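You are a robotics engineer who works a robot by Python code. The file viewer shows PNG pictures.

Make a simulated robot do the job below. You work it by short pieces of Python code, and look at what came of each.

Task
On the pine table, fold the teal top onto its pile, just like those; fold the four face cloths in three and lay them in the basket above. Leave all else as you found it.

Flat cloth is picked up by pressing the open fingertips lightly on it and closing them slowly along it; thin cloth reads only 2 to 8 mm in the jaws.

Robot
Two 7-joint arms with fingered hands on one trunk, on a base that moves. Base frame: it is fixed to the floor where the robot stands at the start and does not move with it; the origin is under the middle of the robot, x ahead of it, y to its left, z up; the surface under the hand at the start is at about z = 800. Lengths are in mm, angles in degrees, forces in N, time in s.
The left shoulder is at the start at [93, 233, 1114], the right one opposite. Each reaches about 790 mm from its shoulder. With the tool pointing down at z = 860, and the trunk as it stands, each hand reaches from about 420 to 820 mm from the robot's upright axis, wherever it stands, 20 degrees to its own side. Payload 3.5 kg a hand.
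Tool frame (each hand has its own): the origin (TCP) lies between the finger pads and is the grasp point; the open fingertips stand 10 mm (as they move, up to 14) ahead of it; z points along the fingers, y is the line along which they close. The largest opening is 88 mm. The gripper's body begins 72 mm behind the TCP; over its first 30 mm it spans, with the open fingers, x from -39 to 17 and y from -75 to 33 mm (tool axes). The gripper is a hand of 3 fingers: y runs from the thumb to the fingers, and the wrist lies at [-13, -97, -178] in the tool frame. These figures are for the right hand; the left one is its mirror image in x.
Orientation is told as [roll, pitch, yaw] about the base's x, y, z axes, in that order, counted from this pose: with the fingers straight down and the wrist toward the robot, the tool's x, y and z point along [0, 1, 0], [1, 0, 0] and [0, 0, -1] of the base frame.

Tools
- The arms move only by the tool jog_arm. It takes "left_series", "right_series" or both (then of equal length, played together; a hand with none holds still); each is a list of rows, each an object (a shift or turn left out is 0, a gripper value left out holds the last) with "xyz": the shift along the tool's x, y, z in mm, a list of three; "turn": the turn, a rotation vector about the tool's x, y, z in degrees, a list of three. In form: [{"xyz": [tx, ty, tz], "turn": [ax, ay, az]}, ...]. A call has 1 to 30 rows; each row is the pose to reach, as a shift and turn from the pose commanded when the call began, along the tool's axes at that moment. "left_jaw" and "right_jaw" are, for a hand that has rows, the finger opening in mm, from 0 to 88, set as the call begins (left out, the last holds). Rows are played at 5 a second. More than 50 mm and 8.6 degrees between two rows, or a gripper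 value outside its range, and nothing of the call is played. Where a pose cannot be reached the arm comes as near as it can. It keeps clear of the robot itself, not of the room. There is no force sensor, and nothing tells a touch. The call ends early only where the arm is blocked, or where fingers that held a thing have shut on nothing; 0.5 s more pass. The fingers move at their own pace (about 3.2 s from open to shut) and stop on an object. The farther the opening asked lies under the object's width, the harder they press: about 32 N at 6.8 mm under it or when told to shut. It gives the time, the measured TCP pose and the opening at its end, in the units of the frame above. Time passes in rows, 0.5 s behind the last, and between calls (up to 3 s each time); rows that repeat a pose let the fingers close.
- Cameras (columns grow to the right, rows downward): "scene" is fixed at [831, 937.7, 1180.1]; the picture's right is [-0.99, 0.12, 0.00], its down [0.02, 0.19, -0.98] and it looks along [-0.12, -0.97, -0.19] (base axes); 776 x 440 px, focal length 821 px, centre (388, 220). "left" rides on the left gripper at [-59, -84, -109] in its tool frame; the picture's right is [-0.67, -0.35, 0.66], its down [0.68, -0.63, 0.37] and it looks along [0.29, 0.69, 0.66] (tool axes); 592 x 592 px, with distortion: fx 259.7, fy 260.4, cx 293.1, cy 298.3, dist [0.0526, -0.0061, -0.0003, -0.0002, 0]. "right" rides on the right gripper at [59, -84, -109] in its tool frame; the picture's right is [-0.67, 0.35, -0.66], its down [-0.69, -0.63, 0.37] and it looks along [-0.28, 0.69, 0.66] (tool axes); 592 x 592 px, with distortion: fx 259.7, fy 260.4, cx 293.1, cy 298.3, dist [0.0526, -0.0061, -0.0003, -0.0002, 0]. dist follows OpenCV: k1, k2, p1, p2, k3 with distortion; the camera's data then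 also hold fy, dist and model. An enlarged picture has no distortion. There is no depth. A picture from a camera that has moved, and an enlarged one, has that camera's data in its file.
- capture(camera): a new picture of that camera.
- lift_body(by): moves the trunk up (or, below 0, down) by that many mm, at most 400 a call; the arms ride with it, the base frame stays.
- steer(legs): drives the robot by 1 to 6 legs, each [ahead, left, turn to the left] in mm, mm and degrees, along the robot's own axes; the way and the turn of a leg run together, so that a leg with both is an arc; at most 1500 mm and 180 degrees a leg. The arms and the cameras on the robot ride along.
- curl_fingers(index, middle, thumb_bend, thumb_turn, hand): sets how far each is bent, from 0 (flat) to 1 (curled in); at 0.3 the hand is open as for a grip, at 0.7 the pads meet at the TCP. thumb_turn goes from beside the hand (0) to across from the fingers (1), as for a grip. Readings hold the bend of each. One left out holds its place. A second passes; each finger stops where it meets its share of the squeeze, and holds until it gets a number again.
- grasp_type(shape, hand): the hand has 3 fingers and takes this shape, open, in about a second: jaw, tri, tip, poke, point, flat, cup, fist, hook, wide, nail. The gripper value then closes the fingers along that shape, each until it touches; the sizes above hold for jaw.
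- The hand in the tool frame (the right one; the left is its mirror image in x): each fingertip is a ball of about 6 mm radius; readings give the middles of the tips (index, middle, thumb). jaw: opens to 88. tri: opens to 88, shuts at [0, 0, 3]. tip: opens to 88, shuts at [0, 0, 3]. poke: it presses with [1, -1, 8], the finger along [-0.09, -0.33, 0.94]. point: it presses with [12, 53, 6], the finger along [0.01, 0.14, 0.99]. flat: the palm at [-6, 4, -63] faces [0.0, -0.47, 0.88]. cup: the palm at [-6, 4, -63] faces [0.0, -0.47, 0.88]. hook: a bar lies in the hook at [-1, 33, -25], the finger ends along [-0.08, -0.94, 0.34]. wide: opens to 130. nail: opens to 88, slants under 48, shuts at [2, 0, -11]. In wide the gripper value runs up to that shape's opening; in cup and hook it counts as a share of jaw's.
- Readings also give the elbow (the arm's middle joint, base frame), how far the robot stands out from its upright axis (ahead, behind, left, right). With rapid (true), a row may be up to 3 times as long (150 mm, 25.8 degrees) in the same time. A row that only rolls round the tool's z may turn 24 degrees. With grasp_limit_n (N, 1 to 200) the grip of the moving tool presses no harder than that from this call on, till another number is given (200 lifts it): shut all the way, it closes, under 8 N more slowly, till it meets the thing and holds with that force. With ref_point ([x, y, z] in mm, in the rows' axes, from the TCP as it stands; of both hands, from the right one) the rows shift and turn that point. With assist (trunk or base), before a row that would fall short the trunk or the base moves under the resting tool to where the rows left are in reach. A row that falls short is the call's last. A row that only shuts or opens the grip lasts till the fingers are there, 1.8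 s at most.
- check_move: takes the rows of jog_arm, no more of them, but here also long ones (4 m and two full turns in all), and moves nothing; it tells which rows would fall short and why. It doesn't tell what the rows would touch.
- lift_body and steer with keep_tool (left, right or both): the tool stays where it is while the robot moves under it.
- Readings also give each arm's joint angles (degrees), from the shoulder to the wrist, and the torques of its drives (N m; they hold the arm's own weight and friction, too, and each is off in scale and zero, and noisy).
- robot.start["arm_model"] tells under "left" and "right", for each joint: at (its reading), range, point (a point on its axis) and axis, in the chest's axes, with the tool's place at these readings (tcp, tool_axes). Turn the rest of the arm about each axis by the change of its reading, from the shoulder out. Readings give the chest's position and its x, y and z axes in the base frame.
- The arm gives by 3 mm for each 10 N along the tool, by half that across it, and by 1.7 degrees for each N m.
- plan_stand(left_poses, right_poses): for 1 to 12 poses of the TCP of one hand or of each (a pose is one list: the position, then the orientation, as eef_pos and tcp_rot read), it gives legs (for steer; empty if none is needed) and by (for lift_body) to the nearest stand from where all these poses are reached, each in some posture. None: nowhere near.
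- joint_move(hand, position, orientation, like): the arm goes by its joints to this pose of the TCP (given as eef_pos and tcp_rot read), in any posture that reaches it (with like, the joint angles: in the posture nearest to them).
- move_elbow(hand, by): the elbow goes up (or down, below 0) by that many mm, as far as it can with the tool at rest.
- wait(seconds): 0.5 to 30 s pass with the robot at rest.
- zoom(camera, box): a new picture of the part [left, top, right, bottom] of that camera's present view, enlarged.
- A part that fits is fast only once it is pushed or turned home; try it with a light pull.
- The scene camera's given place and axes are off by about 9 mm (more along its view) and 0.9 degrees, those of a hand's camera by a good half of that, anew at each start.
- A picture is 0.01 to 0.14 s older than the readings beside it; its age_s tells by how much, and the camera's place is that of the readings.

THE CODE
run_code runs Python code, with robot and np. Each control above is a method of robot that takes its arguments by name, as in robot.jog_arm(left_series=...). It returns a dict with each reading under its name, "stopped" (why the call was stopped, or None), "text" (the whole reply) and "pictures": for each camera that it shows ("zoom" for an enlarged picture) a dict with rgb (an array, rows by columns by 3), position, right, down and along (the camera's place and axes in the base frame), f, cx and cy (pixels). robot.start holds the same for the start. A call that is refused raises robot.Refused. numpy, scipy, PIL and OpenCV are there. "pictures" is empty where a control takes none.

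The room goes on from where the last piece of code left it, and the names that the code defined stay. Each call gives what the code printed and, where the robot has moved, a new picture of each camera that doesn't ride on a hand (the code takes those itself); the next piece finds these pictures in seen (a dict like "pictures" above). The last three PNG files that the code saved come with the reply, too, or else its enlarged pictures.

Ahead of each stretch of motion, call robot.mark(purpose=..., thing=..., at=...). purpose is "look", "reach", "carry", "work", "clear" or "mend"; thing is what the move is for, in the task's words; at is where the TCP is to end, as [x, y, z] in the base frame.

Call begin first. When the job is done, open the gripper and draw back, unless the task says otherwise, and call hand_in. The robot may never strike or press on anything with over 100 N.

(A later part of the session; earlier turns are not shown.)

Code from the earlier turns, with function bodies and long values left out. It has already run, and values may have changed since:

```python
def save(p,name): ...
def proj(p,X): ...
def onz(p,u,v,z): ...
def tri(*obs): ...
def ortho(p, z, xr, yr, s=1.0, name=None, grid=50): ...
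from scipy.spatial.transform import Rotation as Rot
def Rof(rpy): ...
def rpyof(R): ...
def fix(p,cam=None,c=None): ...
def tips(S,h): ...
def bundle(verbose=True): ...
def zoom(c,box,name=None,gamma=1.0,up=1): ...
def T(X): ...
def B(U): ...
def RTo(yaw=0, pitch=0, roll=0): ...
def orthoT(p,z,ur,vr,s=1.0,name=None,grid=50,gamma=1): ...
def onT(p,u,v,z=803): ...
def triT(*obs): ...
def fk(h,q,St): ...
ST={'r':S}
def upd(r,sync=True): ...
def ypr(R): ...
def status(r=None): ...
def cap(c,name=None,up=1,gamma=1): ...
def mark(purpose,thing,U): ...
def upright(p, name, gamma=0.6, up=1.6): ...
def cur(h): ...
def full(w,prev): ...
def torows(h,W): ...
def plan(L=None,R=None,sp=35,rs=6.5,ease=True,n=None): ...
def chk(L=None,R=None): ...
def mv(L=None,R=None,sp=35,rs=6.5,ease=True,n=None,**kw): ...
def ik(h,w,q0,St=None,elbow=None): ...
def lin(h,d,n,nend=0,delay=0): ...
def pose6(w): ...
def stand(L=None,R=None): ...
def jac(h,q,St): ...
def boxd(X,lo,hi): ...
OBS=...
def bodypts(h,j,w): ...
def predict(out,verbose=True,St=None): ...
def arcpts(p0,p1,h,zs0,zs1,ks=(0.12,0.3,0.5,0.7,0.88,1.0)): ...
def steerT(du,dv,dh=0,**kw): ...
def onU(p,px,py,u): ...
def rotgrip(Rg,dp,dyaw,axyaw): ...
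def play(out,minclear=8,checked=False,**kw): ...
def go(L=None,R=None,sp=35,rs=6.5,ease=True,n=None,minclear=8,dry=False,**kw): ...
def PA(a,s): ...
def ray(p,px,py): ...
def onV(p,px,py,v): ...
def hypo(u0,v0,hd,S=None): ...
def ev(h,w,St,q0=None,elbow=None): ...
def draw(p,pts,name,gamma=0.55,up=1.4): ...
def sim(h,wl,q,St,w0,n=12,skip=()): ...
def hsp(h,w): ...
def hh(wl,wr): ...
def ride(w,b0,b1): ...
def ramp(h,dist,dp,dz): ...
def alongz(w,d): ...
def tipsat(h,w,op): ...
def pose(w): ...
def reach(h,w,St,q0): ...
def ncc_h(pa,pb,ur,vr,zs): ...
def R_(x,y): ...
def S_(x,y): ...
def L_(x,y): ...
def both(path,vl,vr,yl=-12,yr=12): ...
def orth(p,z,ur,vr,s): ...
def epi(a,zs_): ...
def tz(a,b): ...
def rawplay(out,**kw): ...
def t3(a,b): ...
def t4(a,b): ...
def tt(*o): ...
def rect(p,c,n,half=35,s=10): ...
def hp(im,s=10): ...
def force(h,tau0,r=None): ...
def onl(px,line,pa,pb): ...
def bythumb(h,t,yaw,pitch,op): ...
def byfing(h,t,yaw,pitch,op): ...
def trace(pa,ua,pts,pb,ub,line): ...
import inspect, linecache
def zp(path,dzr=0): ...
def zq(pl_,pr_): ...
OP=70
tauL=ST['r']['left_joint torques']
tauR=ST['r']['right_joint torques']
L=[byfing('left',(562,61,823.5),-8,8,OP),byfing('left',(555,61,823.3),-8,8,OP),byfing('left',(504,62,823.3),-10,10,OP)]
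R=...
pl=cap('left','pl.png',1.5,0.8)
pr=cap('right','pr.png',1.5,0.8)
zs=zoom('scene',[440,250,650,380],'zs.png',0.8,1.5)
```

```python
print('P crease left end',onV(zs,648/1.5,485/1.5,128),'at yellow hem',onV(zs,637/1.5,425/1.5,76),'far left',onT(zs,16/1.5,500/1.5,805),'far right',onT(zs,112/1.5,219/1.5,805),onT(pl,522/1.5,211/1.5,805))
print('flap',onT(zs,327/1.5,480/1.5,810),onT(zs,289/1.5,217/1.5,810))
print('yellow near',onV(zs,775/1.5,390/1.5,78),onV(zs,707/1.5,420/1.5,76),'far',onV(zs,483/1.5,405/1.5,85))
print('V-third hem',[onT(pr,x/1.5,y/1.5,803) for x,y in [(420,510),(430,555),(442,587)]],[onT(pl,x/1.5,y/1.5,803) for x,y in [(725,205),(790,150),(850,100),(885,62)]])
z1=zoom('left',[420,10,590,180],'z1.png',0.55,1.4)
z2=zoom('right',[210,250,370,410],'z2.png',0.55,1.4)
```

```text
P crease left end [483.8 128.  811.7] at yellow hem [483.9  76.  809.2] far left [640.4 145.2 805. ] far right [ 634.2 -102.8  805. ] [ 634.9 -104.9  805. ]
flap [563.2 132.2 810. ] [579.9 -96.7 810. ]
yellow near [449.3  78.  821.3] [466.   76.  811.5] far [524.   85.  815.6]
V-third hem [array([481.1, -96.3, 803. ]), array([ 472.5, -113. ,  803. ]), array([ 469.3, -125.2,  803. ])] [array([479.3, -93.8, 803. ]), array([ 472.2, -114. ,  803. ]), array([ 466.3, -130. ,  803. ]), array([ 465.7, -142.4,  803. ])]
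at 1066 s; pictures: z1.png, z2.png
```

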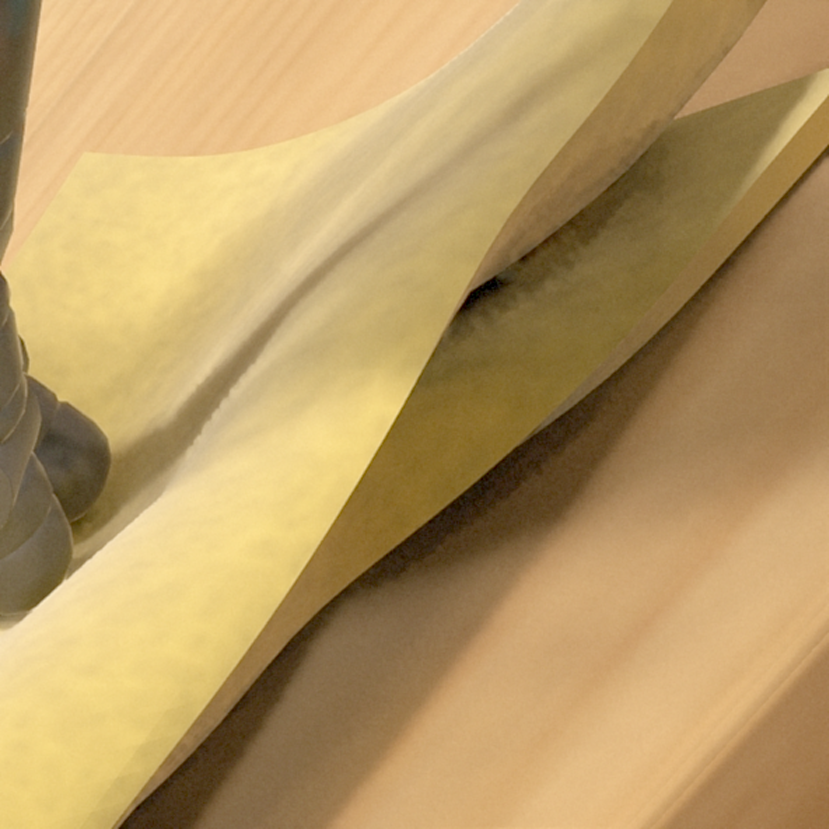

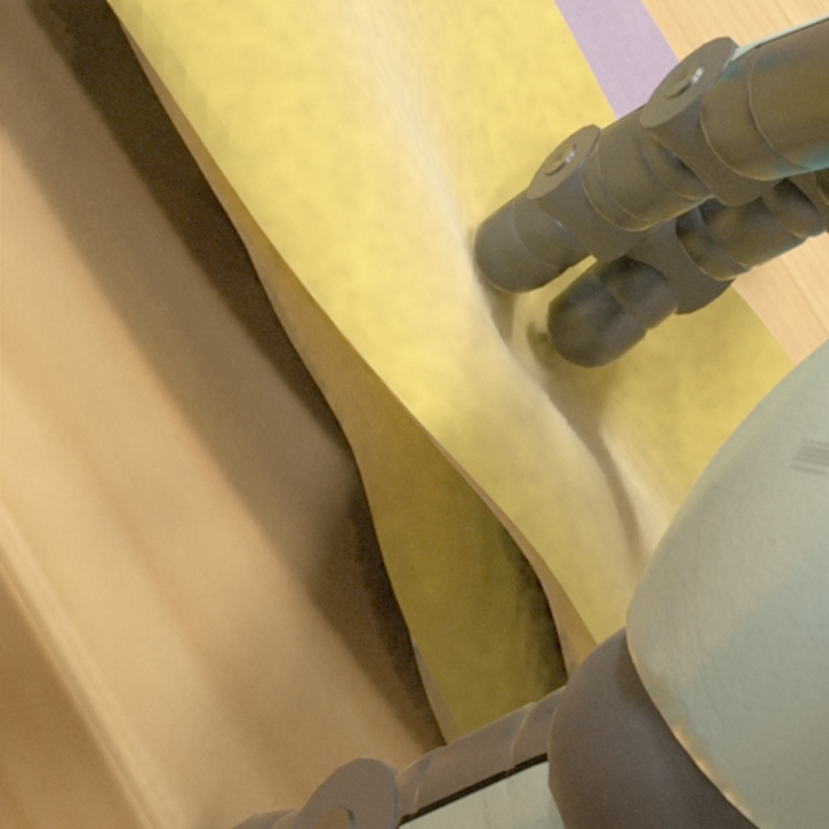

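```python
L=[byfing('left',t,-10,10,OP) for t in [(504,62,832),(508,64,832),(508,64,823.3)]]
R=[byfing('right',t,24,10,OP) for t in [(509,-89,835),(519,-92,835),(519,-92,822.8)]]
FL=[((488,64,823.3),-10,11),((470,64,823.3),-11,30),((452,64,823.3),-12,50),((437,64,823.3),-12,66)]
FR=[((492,-92,822.8),24,11),((474,-92,822.8),24,30),((456,-92,822.8),24,50),((440,-92,822.8),24,66)]
L2=[byfing('left',t,y,p,OP) for t,y,p in FL];R2=[byfing('right',t,y,p,OP) for t,y,p in FR]
for a,b in zip(L2,R2): print(np.round(a),np.round(b),hh(a,b),np.round(tipsat('left',a,OP)[2]),np.round(tipsat('right',b,OP)[2]))
o=go(L=L+L2,R=R+R2,sp=[7,7,6,10,10,10,10],rs=4,dry=True)
```

```text
[447.  69. 818. -10.  11.   0.] [ 454. -107.  818.   24.   11.    0.] (84, 17, 17, 'shelf', 426) [408.  76. 809.] [ 417. -123.  808.]
[433.  69. 805. -11.  30.   0.] [ 439. -105.  805.   24.   30.    0.] (100, 17, 17, 'shelf', 461) [399.  76. 783.] [ 408. -119.  783.]
[424.  68. 794. -12.  50.   0.] [ 429. -102.  793.   24.   50.    0.] (105, 17, 17, 'shelf', 491) [399.  73. 761.] [ 406. -112.  761.]
[418.  66. 787. -12.  66.   0.] [421. -98. 787.  24.  66.   0.] (97, 17, 17, 'shelf', 513) [403.  69. 749.] [ 408. -104.  748.]
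left clear {'table': 50} end elbow [ 67. 329. 893.] q [ 16  29 -58  89 -83 -63 144] lim 28 err 0
right clear {'table': 46} end elbow [ -20. -264.  862.] q [ -2   0 -15  86 -29  32  11] lim 23 err 0
at 1066 s; pictures: scene
```

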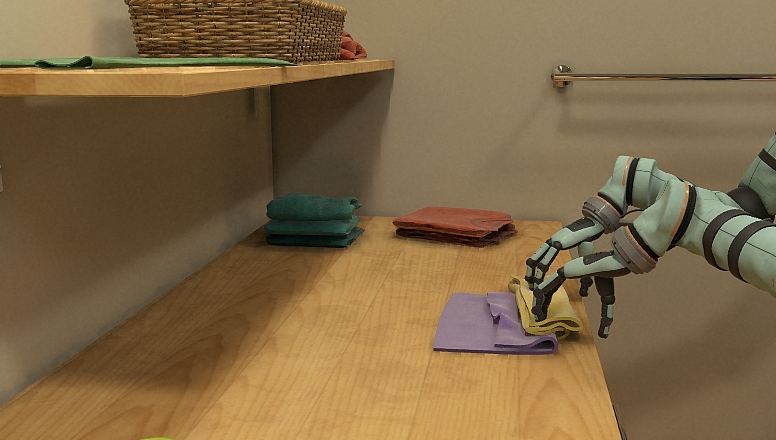

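```python
go(L=L+L2[:2],R=R+R2[:2],sp=[7,7,6,10,10],rs=4,quiet=True)
for h in ('left','right'): print([np.round(T(t),1) for t in tips(ST['r'],h)],ST['r'][h+'_grip_width'])
pl=cap('left','pl.png',1.5,0.7); pr=cap('right','pr.png',1.5,0.7); zs=zoom('scene',[460,250,670,380],'zs.png',0.8,1.5)
```

```text
left clear {'table': 59} end elbow [119. 361. 928.] q [ 26  37 -53 112  -7 -65  89] lim 30 err 0
right clear {'table': 55} end elbow [  57. -357.  880.] q [ 12  20 -30 109   9 -43  35] lim 34 err 0
[array([469.1,  56.6, 824.2]), array([471. ,  70.3, 824.2]), array([399.3,  75.2, 783.9])] 69.0
[array([473.1, -84.9, 821.7]), array([479. , -98.6, 822.7]), array([ 408.9, -119.3,  783. ])] 70.2
at 1070 s; pictures: scene, pl.png, pr.png, zs.png
```

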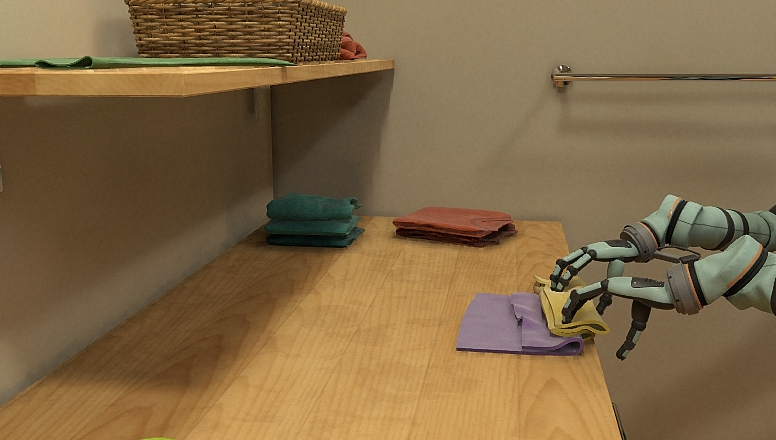

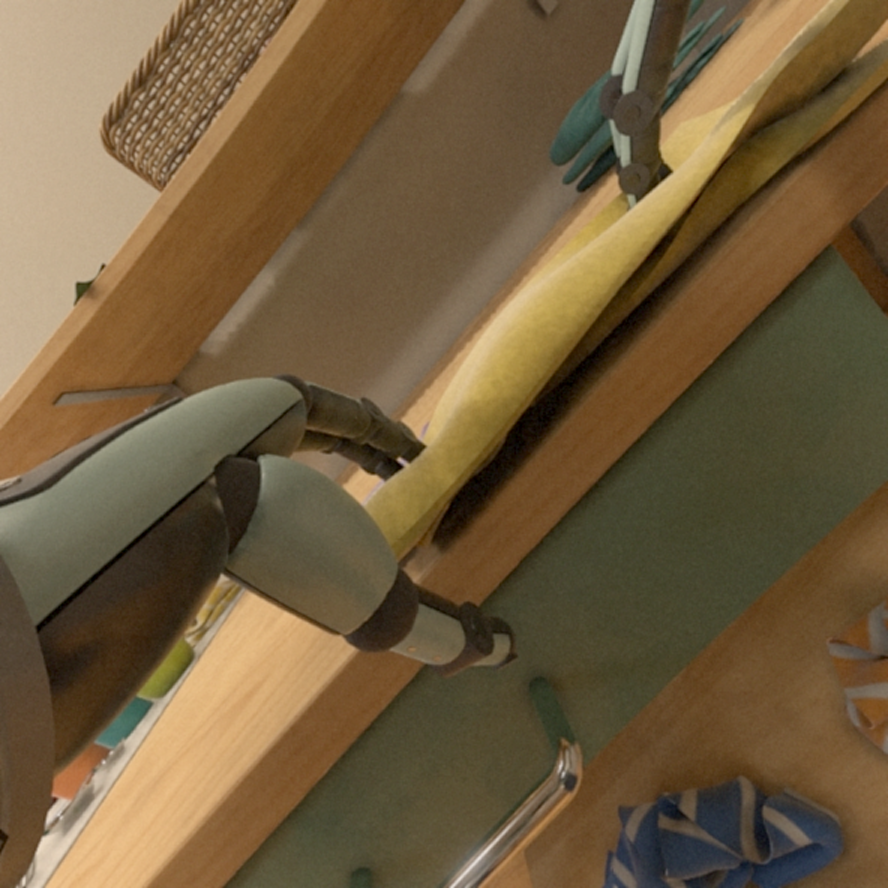

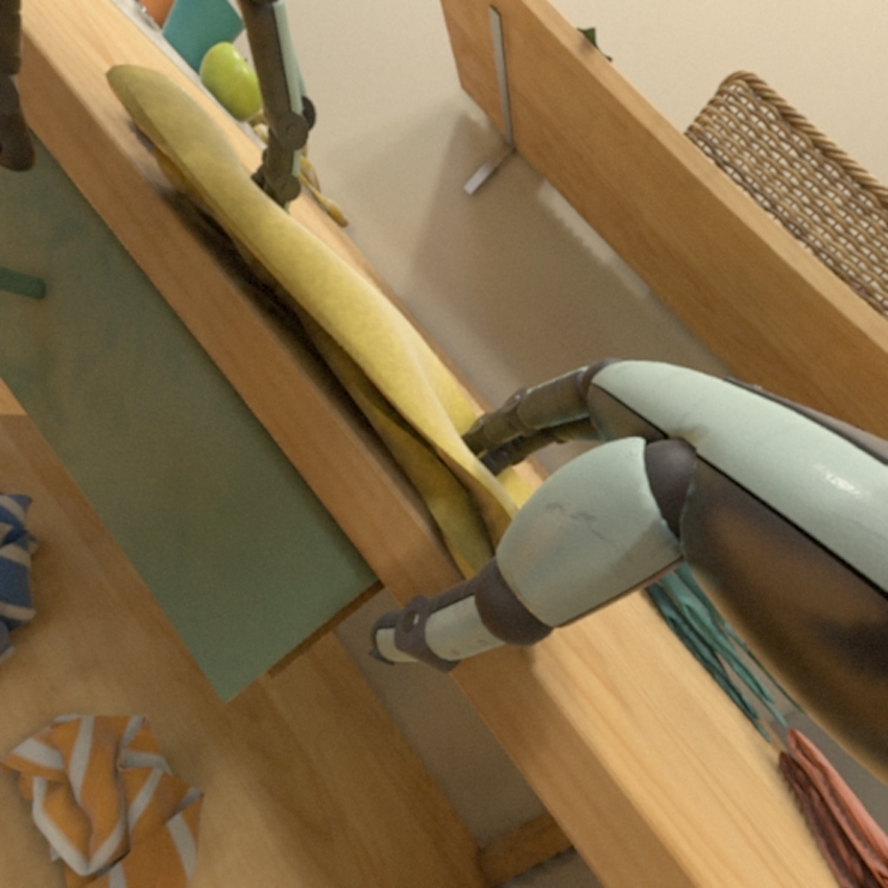

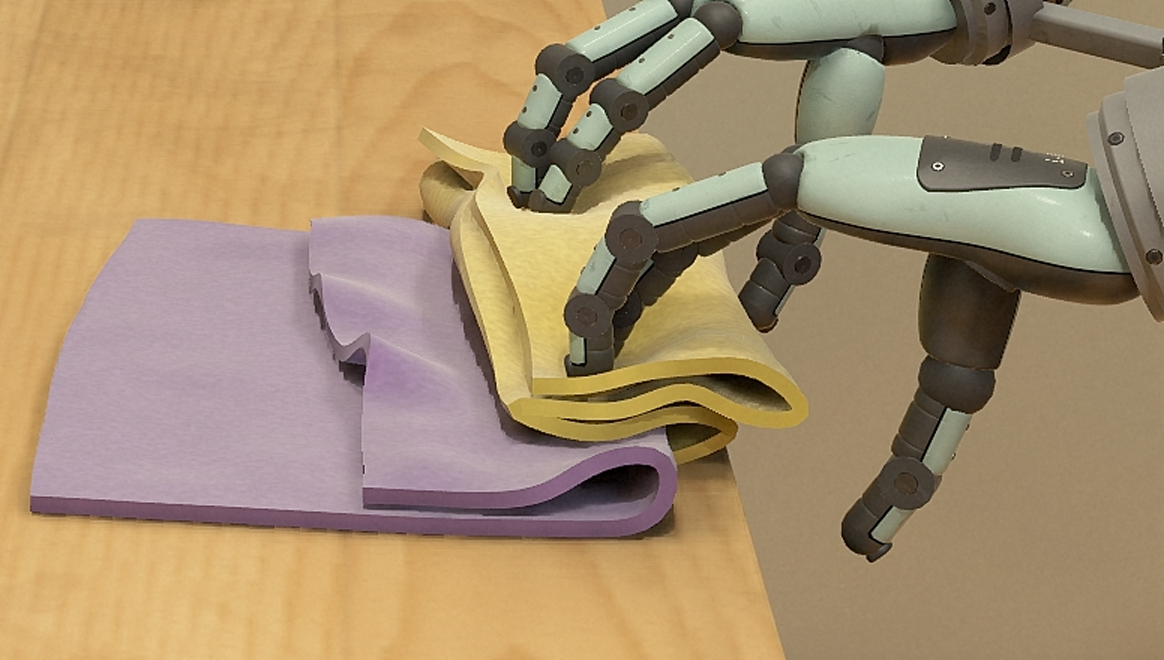

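```python
go(L=L2[2:],R=R2[2:],sp=8,rs=4,quiet=True)
for h in ('left','right'): print([np.round(T(t),1) for t in tips(ST['r'],h)],ST['r'][h+'_grip_width'])
pl=cap('left','pl.png',1.5,0.6); pr=cap('right','pr.png',1.5,0.6); zs=zoom('scene',[490,260,700,390],'zs.png',0.8,1.5)
```

```text
left clear {'table': 50} end elbow [ 66. 328. 892.] q [ 16  28 -58  89 -83 -63 144] lim 28 err 0
right clear {'table': 46} end elbow [ -20. -264.  862.] q [ -2   0 -15  86 -29  32  11] lim 23 err 0
[array([437. ,  57.1, 823.2]), array([440.3,  70.5, 822.6]), array([403.5,  68.8, 748.4])] 69.6
[array([438.9, -85.6, 823. ]), array([444.8, -99. , 822.7]), array([ 408.6, -104.8,  748.1])] 69.3
at 1072 s; pictures: scene, pl.png, pr.png, zs.png
```

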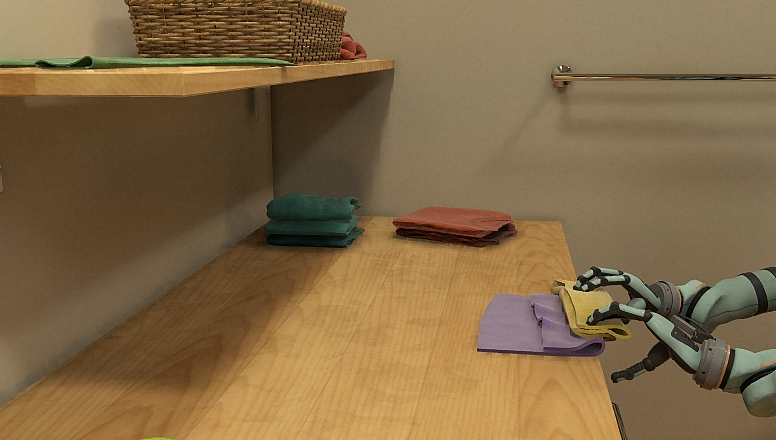

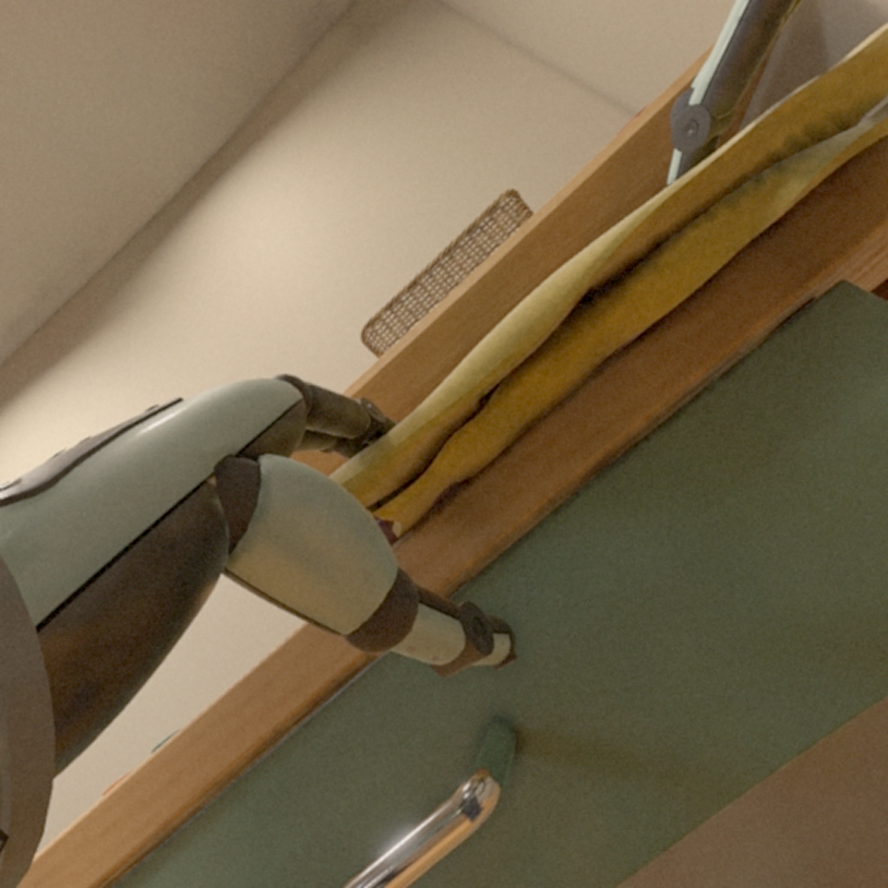

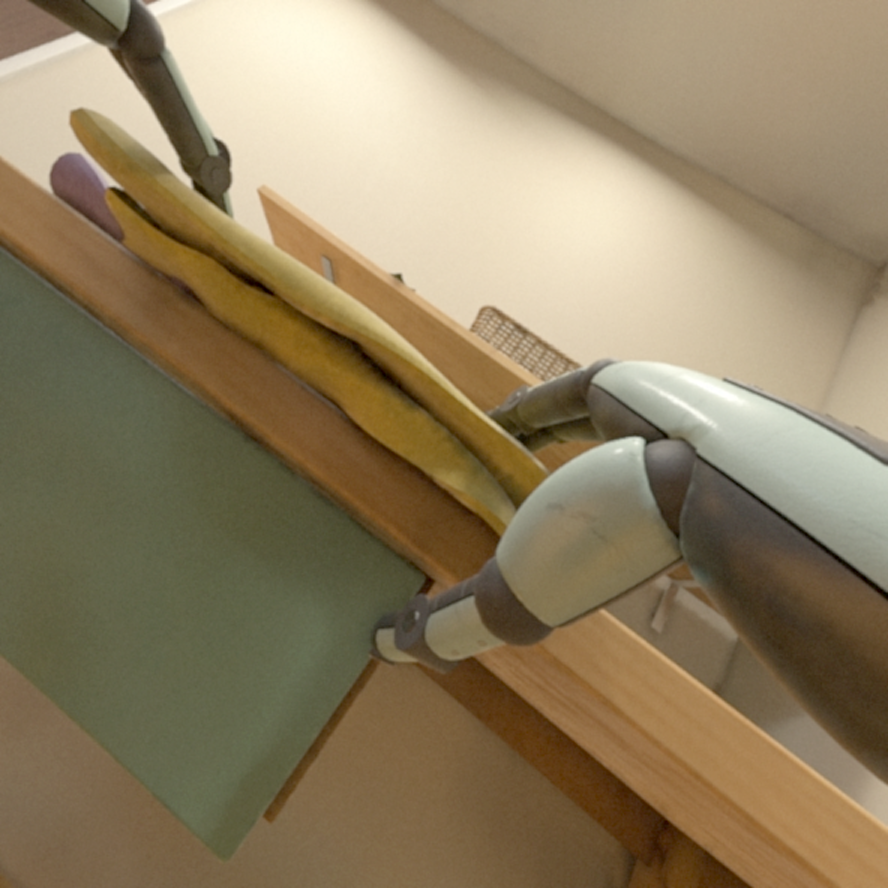

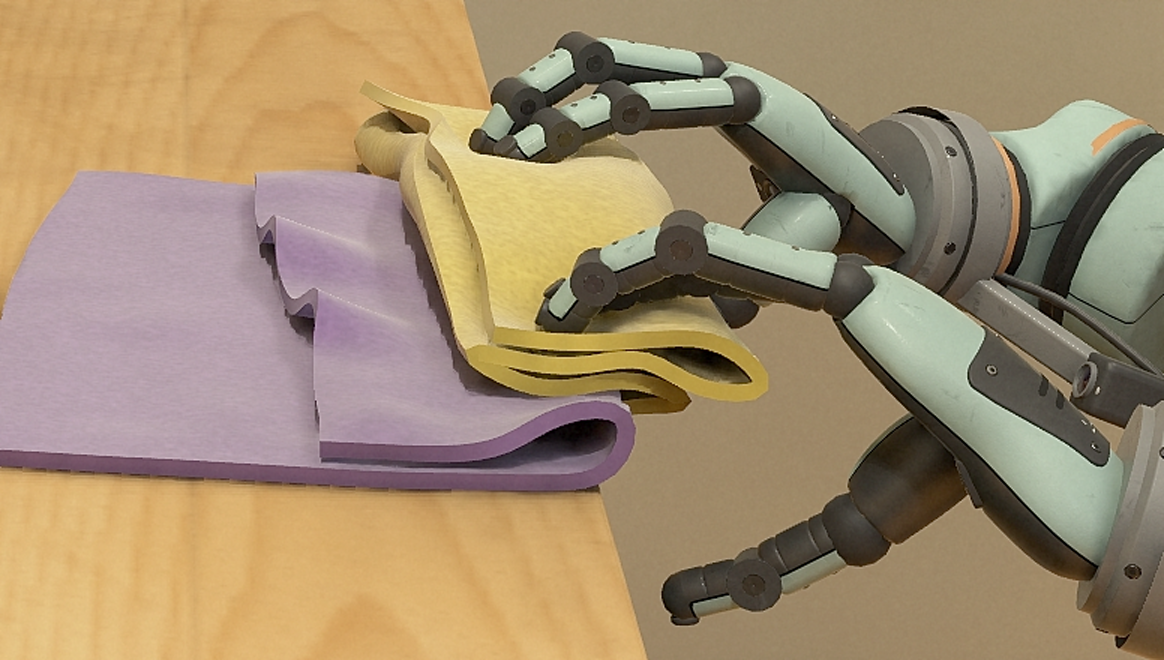

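```python
print('P crease left end',onV(zs,635/1.5,430/1.5,128),tt((zs,635,430),(pr,62,160)),'far right',onT(zs,78/1.5,172/1.5,805))
print('yellow near',onV(zs,767/1.5,382/1.5,78),'tuck',onV(zs,690/1.5,402/1.5,76),tt((zs,690,402),(pr,108,190)))
print('table edge',onT(zs,600/1.5,490/1.5,800),onT(zs,478/1.5,60/1.5,800))
for u in (395,405,415,425):
    print(u,[onU(pr,x/1.5,y/1.5,u)[1:] for x,y in [(345,410),(390,450),(440,487),(497,530)]],[onU(pl,x/1.5,y/1.5,u)[1:] for x,y in [(620,350),(680,305),(740,250),(800,195),(860,150)]])
z2=zoom('right',[190,210,370,390],'z2.png',0.5,1.4)
z1=zoom('left',[230,220,410,400],'z1.png',0.5,1.4)
```

```text
P crease left end [425.5 128.  816.1] (array([424.7, 126. , 812.9]), array([2.4, 2.4])) far right [ 567.  -109.2  805. ]
yellow near [387.   78.  813.1] tuck [405.6  76.  805.9] (array([405.7,  77.4, 805.6]), array([0.7, 0.7]))
table edge [433.1 128.1 800. ] [ 434.2 -281.   800. ]
395 [array([-51.2, 789.4]), array([-70.8, 787.9]), array([-90.3, 788.3]), array([-111.9,  788.5])] [array([-17.7, 788.4]), array([-38.1, 787. ]), array([-59.4, 787.9]), array([-79.5, 788.8]), array([-96.2, 787.5])]
405 [array([-47.4, 792.4]), array([-68.7, 790.8]), array([-89.9, 791.2]), array([-113.3,  791.4])] [array([-21.8, 791.1]), array([-43.9, 789.6]), array([-67. , 790.6]), array([-88.7, 791.5]), array([-106.8,  790.1])]
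415 [array([-43.6, 795.4]), array([-66.5, 793.7]), array([-89.4, 794.1]), array([-114.7,  794.4])] [array([-25.9, 793.8]), array([-49.7, 792.1]), array([-74.5, 793.2]), array([-97.9, 794.2]), array([-117.4,  792.7])]
425 [array([-39.8, 798.4]), array([-64.4, 796.6]), array([-89., 797.]), array([-116.1,  797.3])] [array([-30. , 796.5]), array([-55.4, 794.7]), array([-82. , 795.8]), array([-107.1,  796.9]), array([-127.9,  795.3])]
at 1072 s; pictures: z2.png, z1.png
```

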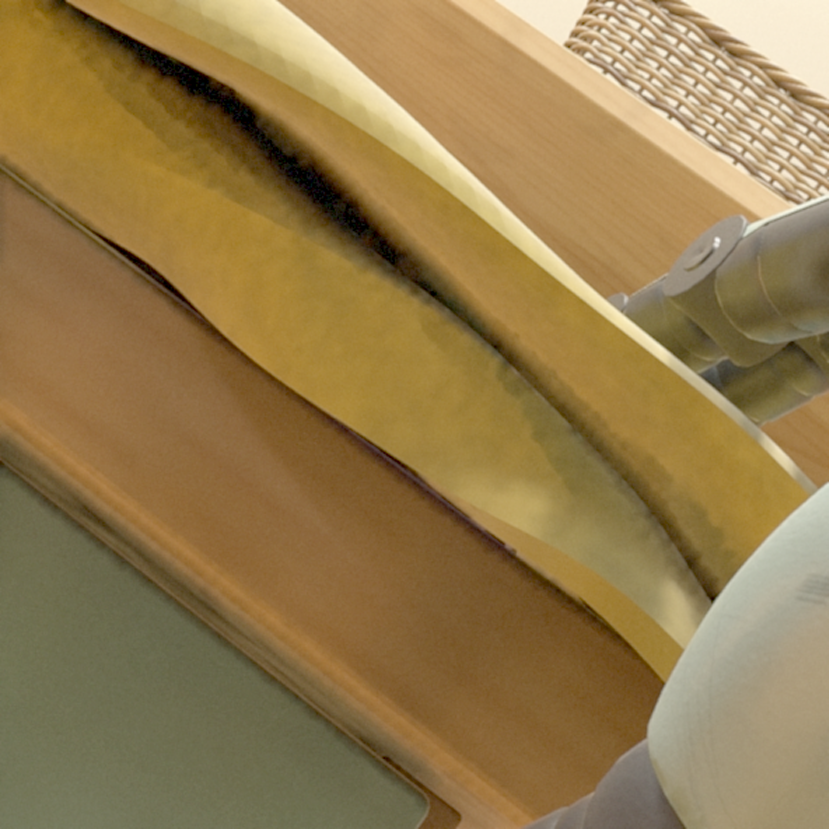

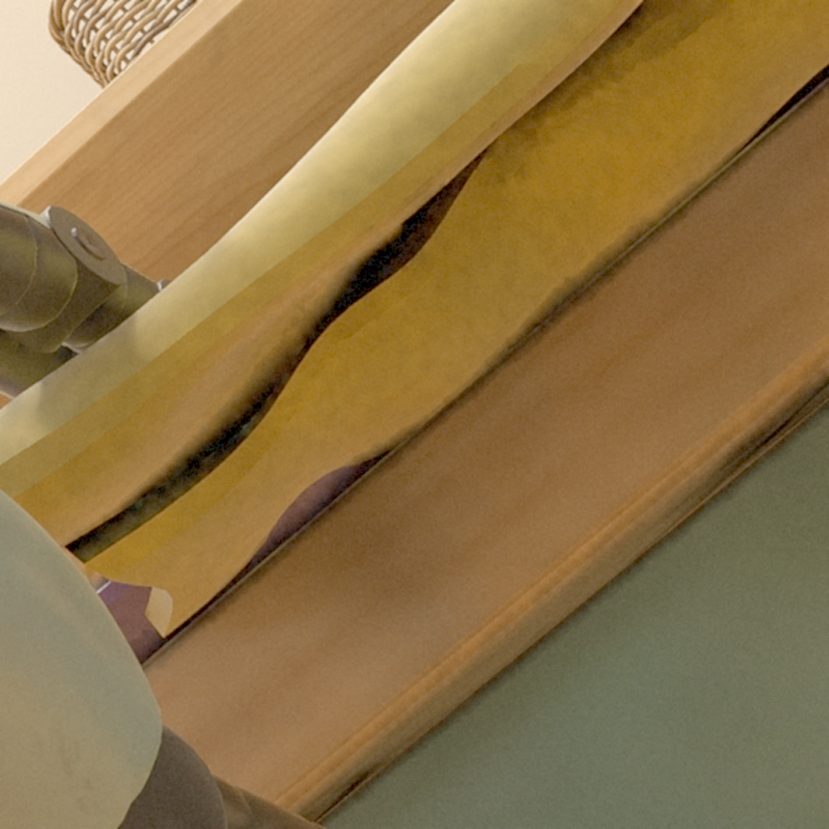

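```python
mark('reach','yellow and purple face cloths: grip the stack',[427,-15,808])
N=9
def closing(h,f0,f1,yaw,p0,p1,o0,o1,N):
    W=[]
    for i in range(N):
        s=(i+1)/N
        o=max(o1,o0-5.5*(i+2.0))
        W.append(byfing(h,np.array(f0)+(np.array(f1)-f0)*s,yaw,p0+(p1-p0)*s,o))
    return np.array(W)
WL=closing('left',(437,64,823.3),(430.5,64,823.3),-12,66,72,70,30,N)
WR=closing('right',(440,-92,822.8),(430,-92,822.8),24,66,72,70,30,N)
print(WL.round(),WR.round())
play({'left':WL,'right':WR},lj=30,rj=30,lim=18,quiet=True,minclear=0)
for h in ('left','right'): print([np.round(T(t),1) for t in tips(ST['r'],h)],ST['r'][h+'_grip_width'])
pl=cap('left','pl.png',1.5,0.6); pr=cap('right','pr.png',1.5,0.6); zs=zoom('scene',[510,260,700,380],'zs.png',0.8,1.5)
```

```text
[[419.  66. 792. -12.  67.   0.]
 [420.  65. 794. -12.  67.   0.]
 [421.  65. 797. -12.  68.   0.]
 [421.  65. 799. -12.  69.   0.]
 [422.  64. 801. -12.  69.   0.]
 [422.  64. 804. -12.  70.   0.]
 [422.  64. 804. -12.  71.   0.]
 [421.  64. 804. -12.  71.   0.]
 [421.  64. 804. -12.  72.   0.]] [[423. -97. 791.  24.  67.   0.]
 [423. -96. 794.  24.  67.   0.]
 [423. -96. 796.  24.  68.   0.]
 [423. -95. 799.  24.  69.   0.]
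 [423. -95. 801.  24.  69.   0.]
 [423. -94. 803.  24.  70.   0.]
 [422. -94. 804.  24.  71.   0.]
 [422. -94. 804.  24.  71.   0.]
 [421. -94. 804.  24.  72.   0.]]
[array([429.4,  56.7, 822.6]), array([433.1,  70.4, 825.7]), array([416.4,  64.9, 790. ])] 29.0
[array([427.7, -86. , 821.3]), array([433.6, -98.5, 819.3]), array([419.9, -94.8, 792.1])] 23.8
at 1075 s; pictures: scene, pl.png, pr.png, zs.png
```

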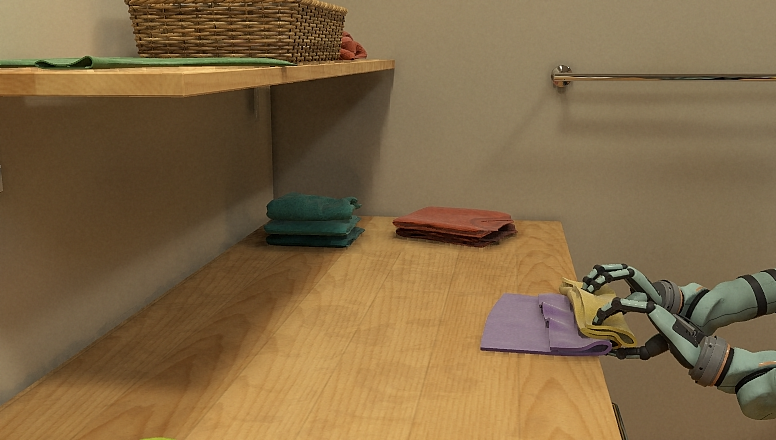

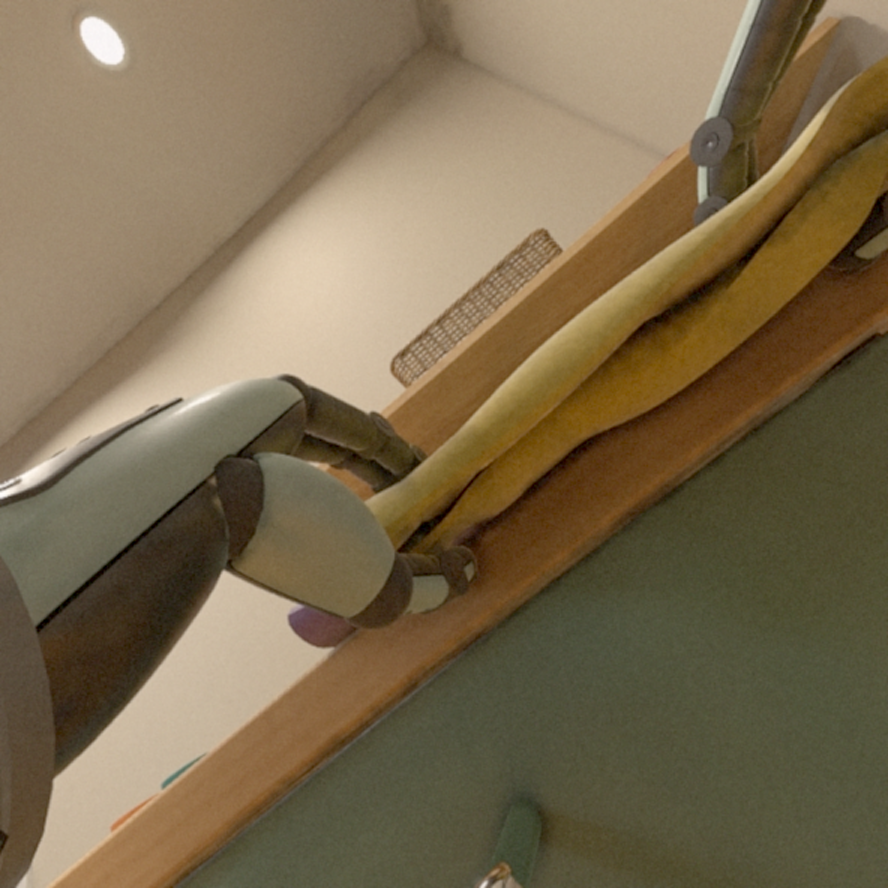

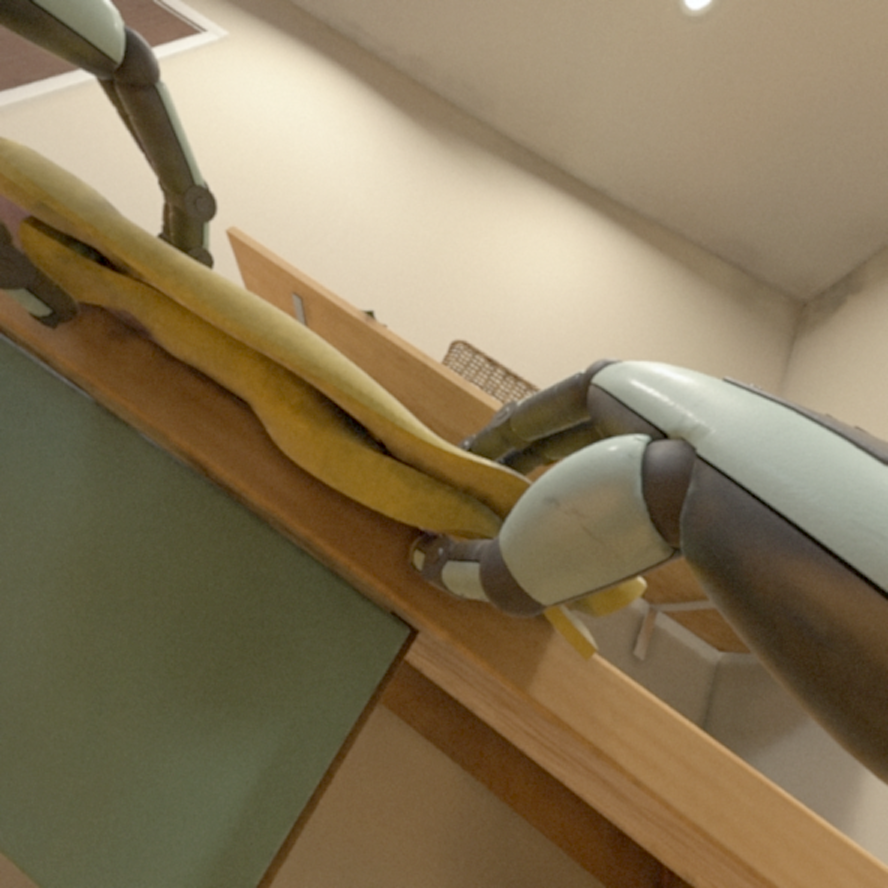

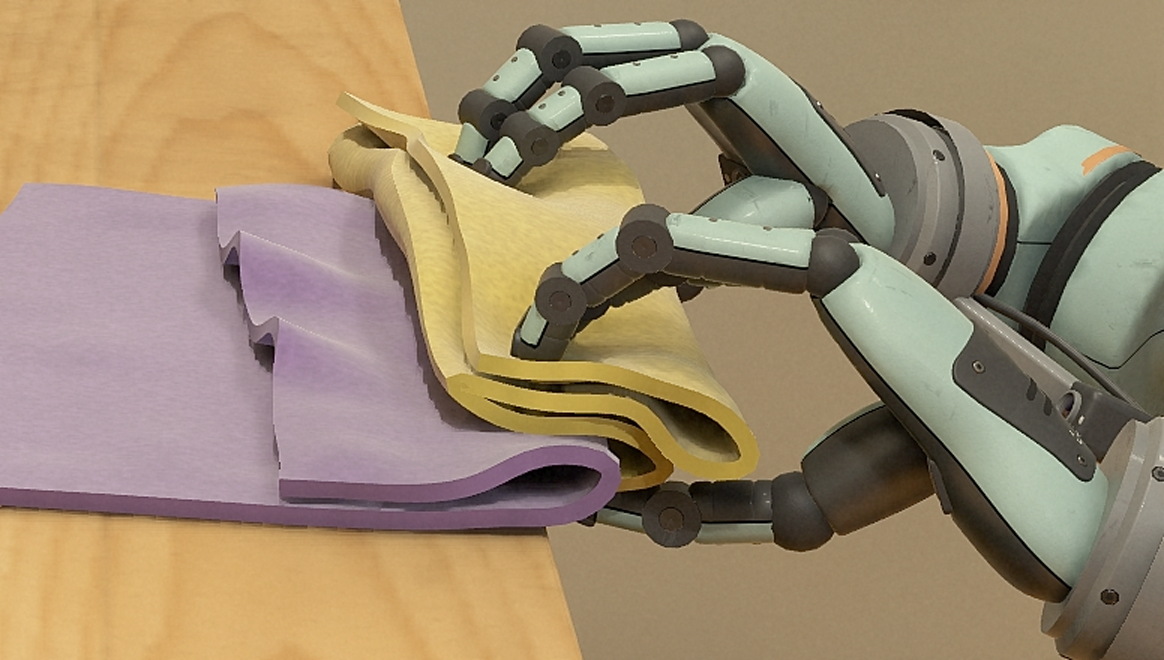

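```python
play({'left':lin('left',[1.5,0,6,0,3],3,4),'right':lin('right',[0.5,0,5,0,2],3,4)},lj=0,rj=0,lim=18,quiet=True,minclear=0)
for h in ('left','right'): print([np.round(T(t),1) for t in tips(ST['r'],h)],ST['r'][h+'_grip_width'])
pl=cap('left','pl.png',1.5,0.6); pr=cap('right','pr.png',1.5,0.6); zs=zoom('scene',[510,260,700,380],'zs.png',0.8,1.5)
```

```text
[array([428.7,  59.1, 820.2]), array([431.9,  70.7, 821.6]), array([424.1,  64.2, 798.7])] 7.0
[array([427.5, -85.8, 823.2]), array([432.3, -99.7, 820.4]), array([421.1, -93.5, 803.6])] 14.5
at 1077 s; pictures: scene, pl.png, pr.png, zs.png
```

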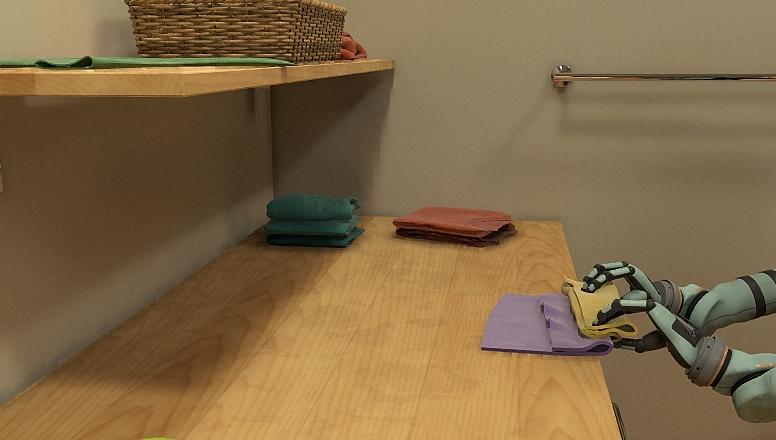

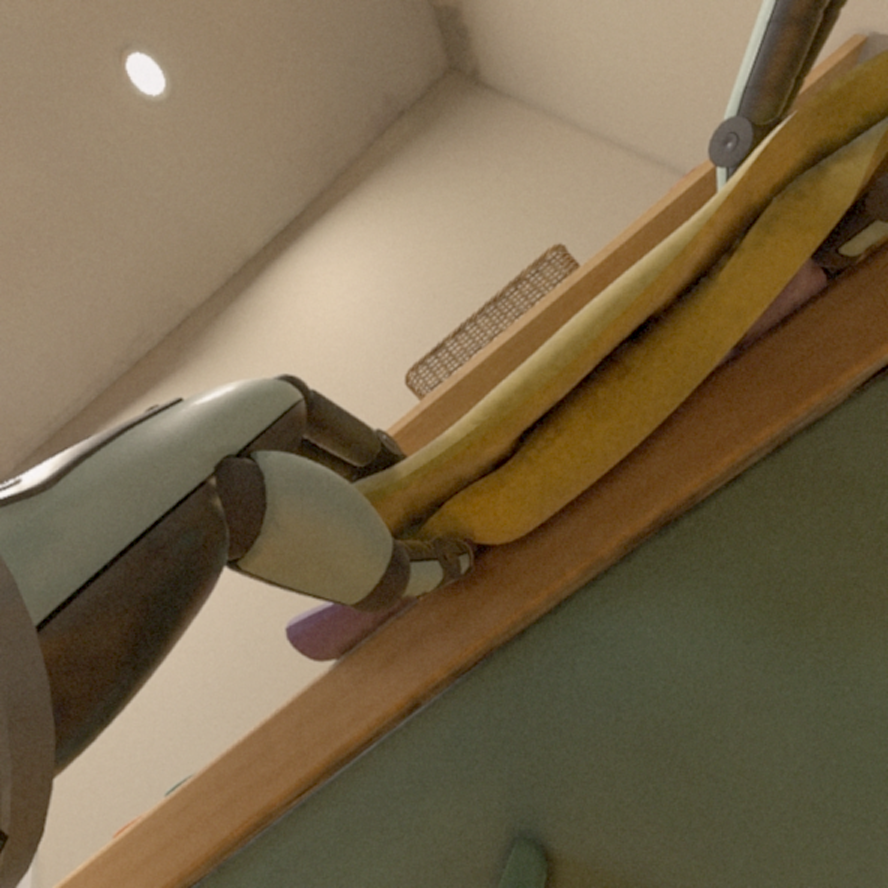

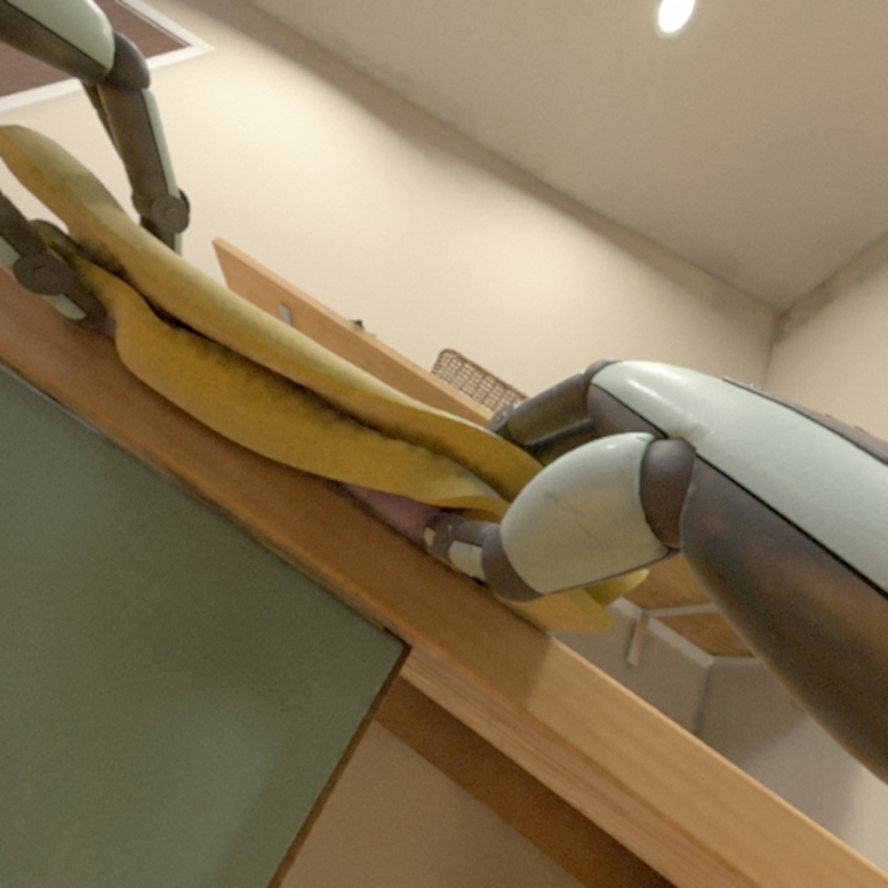

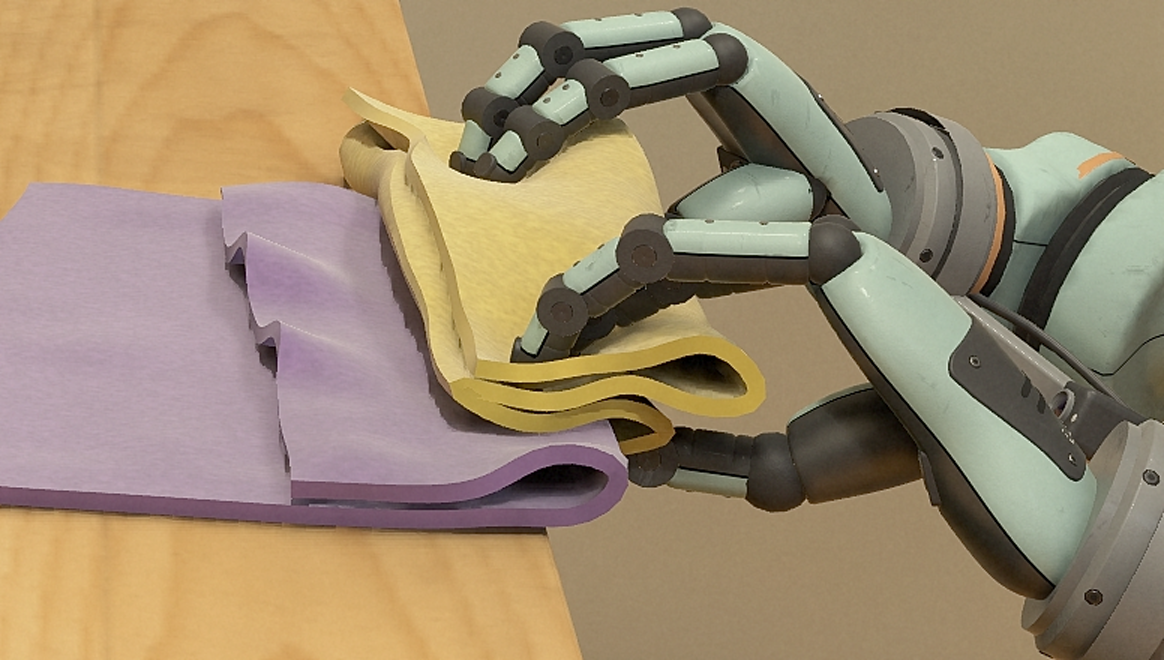

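```python
ks=sorted([k for k in linecache.cache if k.startswith('code')],key=lambda s:int(''.join(c for c in s if c.isdigit()) or 0))
hit=[k for k in ks[:-30] if 'lift_body' in ''.join(linecache.cache[k][2]) or '1424' in ''.join(linecache.cache[k][2]) or '(868,1281' in ''.join(linecache.cache[k][2]) or '(944,1262' in ''.join(linecache.cache[k][2])]
print(hit)
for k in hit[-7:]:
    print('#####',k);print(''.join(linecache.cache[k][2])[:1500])
print({k:OBS[k] for k in ('shelf','bfront','bback','bleft','bright','white','cups','rail')})
```

```text
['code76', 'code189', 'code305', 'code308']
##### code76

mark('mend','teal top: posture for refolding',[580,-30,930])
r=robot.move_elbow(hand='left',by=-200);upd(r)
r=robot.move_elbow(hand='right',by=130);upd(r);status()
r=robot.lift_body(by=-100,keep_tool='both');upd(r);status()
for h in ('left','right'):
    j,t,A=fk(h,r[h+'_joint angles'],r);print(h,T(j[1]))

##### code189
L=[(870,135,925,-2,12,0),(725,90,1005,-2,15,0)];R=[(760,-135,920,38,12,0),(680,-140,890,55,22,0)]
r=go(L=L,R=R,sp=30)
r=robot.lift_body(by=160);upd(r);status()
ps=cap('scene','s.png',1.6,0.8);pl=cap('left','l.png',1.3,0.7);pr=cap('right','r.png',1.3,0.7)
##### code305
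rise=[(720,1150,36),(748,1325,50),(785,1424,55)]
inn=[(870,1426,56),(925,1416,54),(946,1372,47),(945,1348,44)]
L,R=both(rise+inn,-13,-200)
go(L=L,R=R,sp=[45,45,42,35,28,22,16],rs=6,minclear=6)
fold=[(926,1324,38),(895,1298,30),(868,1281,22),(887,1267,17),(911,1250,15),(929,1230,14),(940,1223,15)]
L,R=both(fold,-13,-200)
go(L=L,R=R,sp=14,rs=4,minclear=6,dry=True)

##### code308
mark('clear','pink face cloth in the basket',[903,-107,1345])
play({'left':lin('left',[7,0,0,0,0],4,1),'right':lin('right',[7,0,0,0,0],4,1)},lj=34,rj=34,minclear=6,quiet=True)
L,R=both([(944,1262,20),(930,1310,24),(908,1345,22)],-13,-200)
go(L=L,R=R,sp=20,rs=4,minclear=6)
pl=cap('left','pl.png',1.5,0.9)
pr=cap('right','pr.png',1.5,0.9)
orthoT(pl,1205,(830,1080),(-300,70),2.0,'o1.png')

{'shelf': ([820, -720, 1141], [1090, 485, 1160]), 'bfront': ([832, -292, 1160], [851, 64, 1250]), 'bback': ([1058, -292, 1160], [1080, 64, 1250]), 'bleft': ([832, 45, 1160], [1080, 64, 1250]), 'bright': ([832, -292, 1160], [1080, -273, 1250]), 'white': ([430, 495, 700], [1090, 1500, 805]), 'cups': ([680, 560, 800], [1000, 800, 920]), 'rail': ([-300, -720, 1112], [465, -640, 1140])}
at 1077 s; pictures: none, as the robot has not moved
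```

```python
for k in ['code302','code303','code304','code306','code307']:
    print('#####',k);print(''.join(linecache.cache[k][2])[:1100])
wl0=cur('left');wr0=cur('right');print(wl0,wr0)
def ori(w0,p,k=1.0):
    # turn the grip orientation about the cloth's edge (v axis) down to pitch p; k<1 eases the roll
    M=Rot.from_euler('y',w0[4]-p,degrees=True).as_matrix()@Rot.from_euler('z',w0[3]*k,degrees=True).as_matrix()@Rot.from_euler('y',-w0[4],degrees=True).as_matrix()
    y,pp,r_=Rot.from_matrix(M).as_euler('ZYX',degrees=True)
    return y,-pp,r_
for p in (74,55,40,30,20): print(p,np.round(ori(wl0,p)),np.round(ori(wr0,p)))
```

```text
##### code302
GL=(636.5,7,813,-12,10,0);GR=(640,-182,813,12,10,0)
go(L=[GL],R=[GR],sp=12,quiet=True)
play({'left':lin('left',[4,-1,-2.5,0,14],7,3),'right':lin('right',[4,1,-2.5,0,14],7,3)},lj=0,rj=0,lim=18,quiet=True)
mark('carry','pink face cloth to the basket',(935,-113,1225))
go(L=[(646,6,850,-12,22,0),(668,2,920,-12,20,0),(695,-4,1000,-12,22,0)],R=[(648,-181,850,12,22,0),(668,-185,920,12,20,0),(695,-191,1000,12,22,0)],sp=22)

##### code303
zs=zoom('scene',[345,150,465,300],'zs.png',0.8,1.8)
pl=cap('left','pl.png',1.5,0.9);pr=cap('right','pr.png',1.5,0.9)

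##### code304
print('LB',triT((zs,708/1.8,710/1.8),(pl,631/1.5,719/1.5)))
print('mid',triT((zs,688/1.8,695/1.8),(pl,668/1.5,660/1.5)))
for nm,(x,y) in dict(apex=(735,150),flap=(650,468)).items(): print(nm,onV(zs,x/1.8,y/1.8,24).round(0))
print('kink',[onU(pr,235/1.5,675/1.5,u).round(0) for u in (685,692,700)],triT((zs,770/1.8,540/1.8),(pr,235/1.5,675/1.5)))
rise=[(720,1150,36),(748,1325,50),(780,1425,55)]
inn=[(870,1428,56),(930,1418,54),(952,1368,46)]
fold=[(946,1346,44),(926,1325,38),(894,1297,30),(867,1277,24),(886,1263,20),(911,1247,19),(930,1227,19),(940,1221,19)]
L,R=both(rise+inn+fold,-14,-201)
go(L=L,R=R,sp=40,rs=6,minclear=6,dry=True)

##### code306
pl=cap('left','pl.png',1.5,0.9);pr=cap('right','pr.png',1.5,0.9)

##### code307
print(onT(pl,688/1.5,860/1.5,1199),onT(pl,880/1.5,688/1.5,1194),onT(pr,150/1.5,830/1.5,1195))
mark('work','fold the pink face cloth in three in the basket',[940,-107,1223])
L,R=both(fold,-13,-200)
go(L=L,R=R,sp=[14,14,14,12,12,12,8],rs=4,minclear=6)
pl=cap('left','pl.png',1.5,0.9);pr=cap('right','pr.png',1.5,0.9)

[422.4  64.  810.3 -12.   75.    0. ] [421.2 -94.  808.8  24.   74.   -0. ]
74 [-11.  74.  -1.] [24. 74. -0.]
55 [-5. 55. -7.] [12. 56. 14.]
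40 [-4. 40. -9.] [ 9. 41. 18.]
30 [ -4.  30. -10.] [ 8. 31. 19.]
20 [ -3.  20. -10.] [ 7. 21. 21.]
at 1077 s; pictures: none, as the robot has not moved
```

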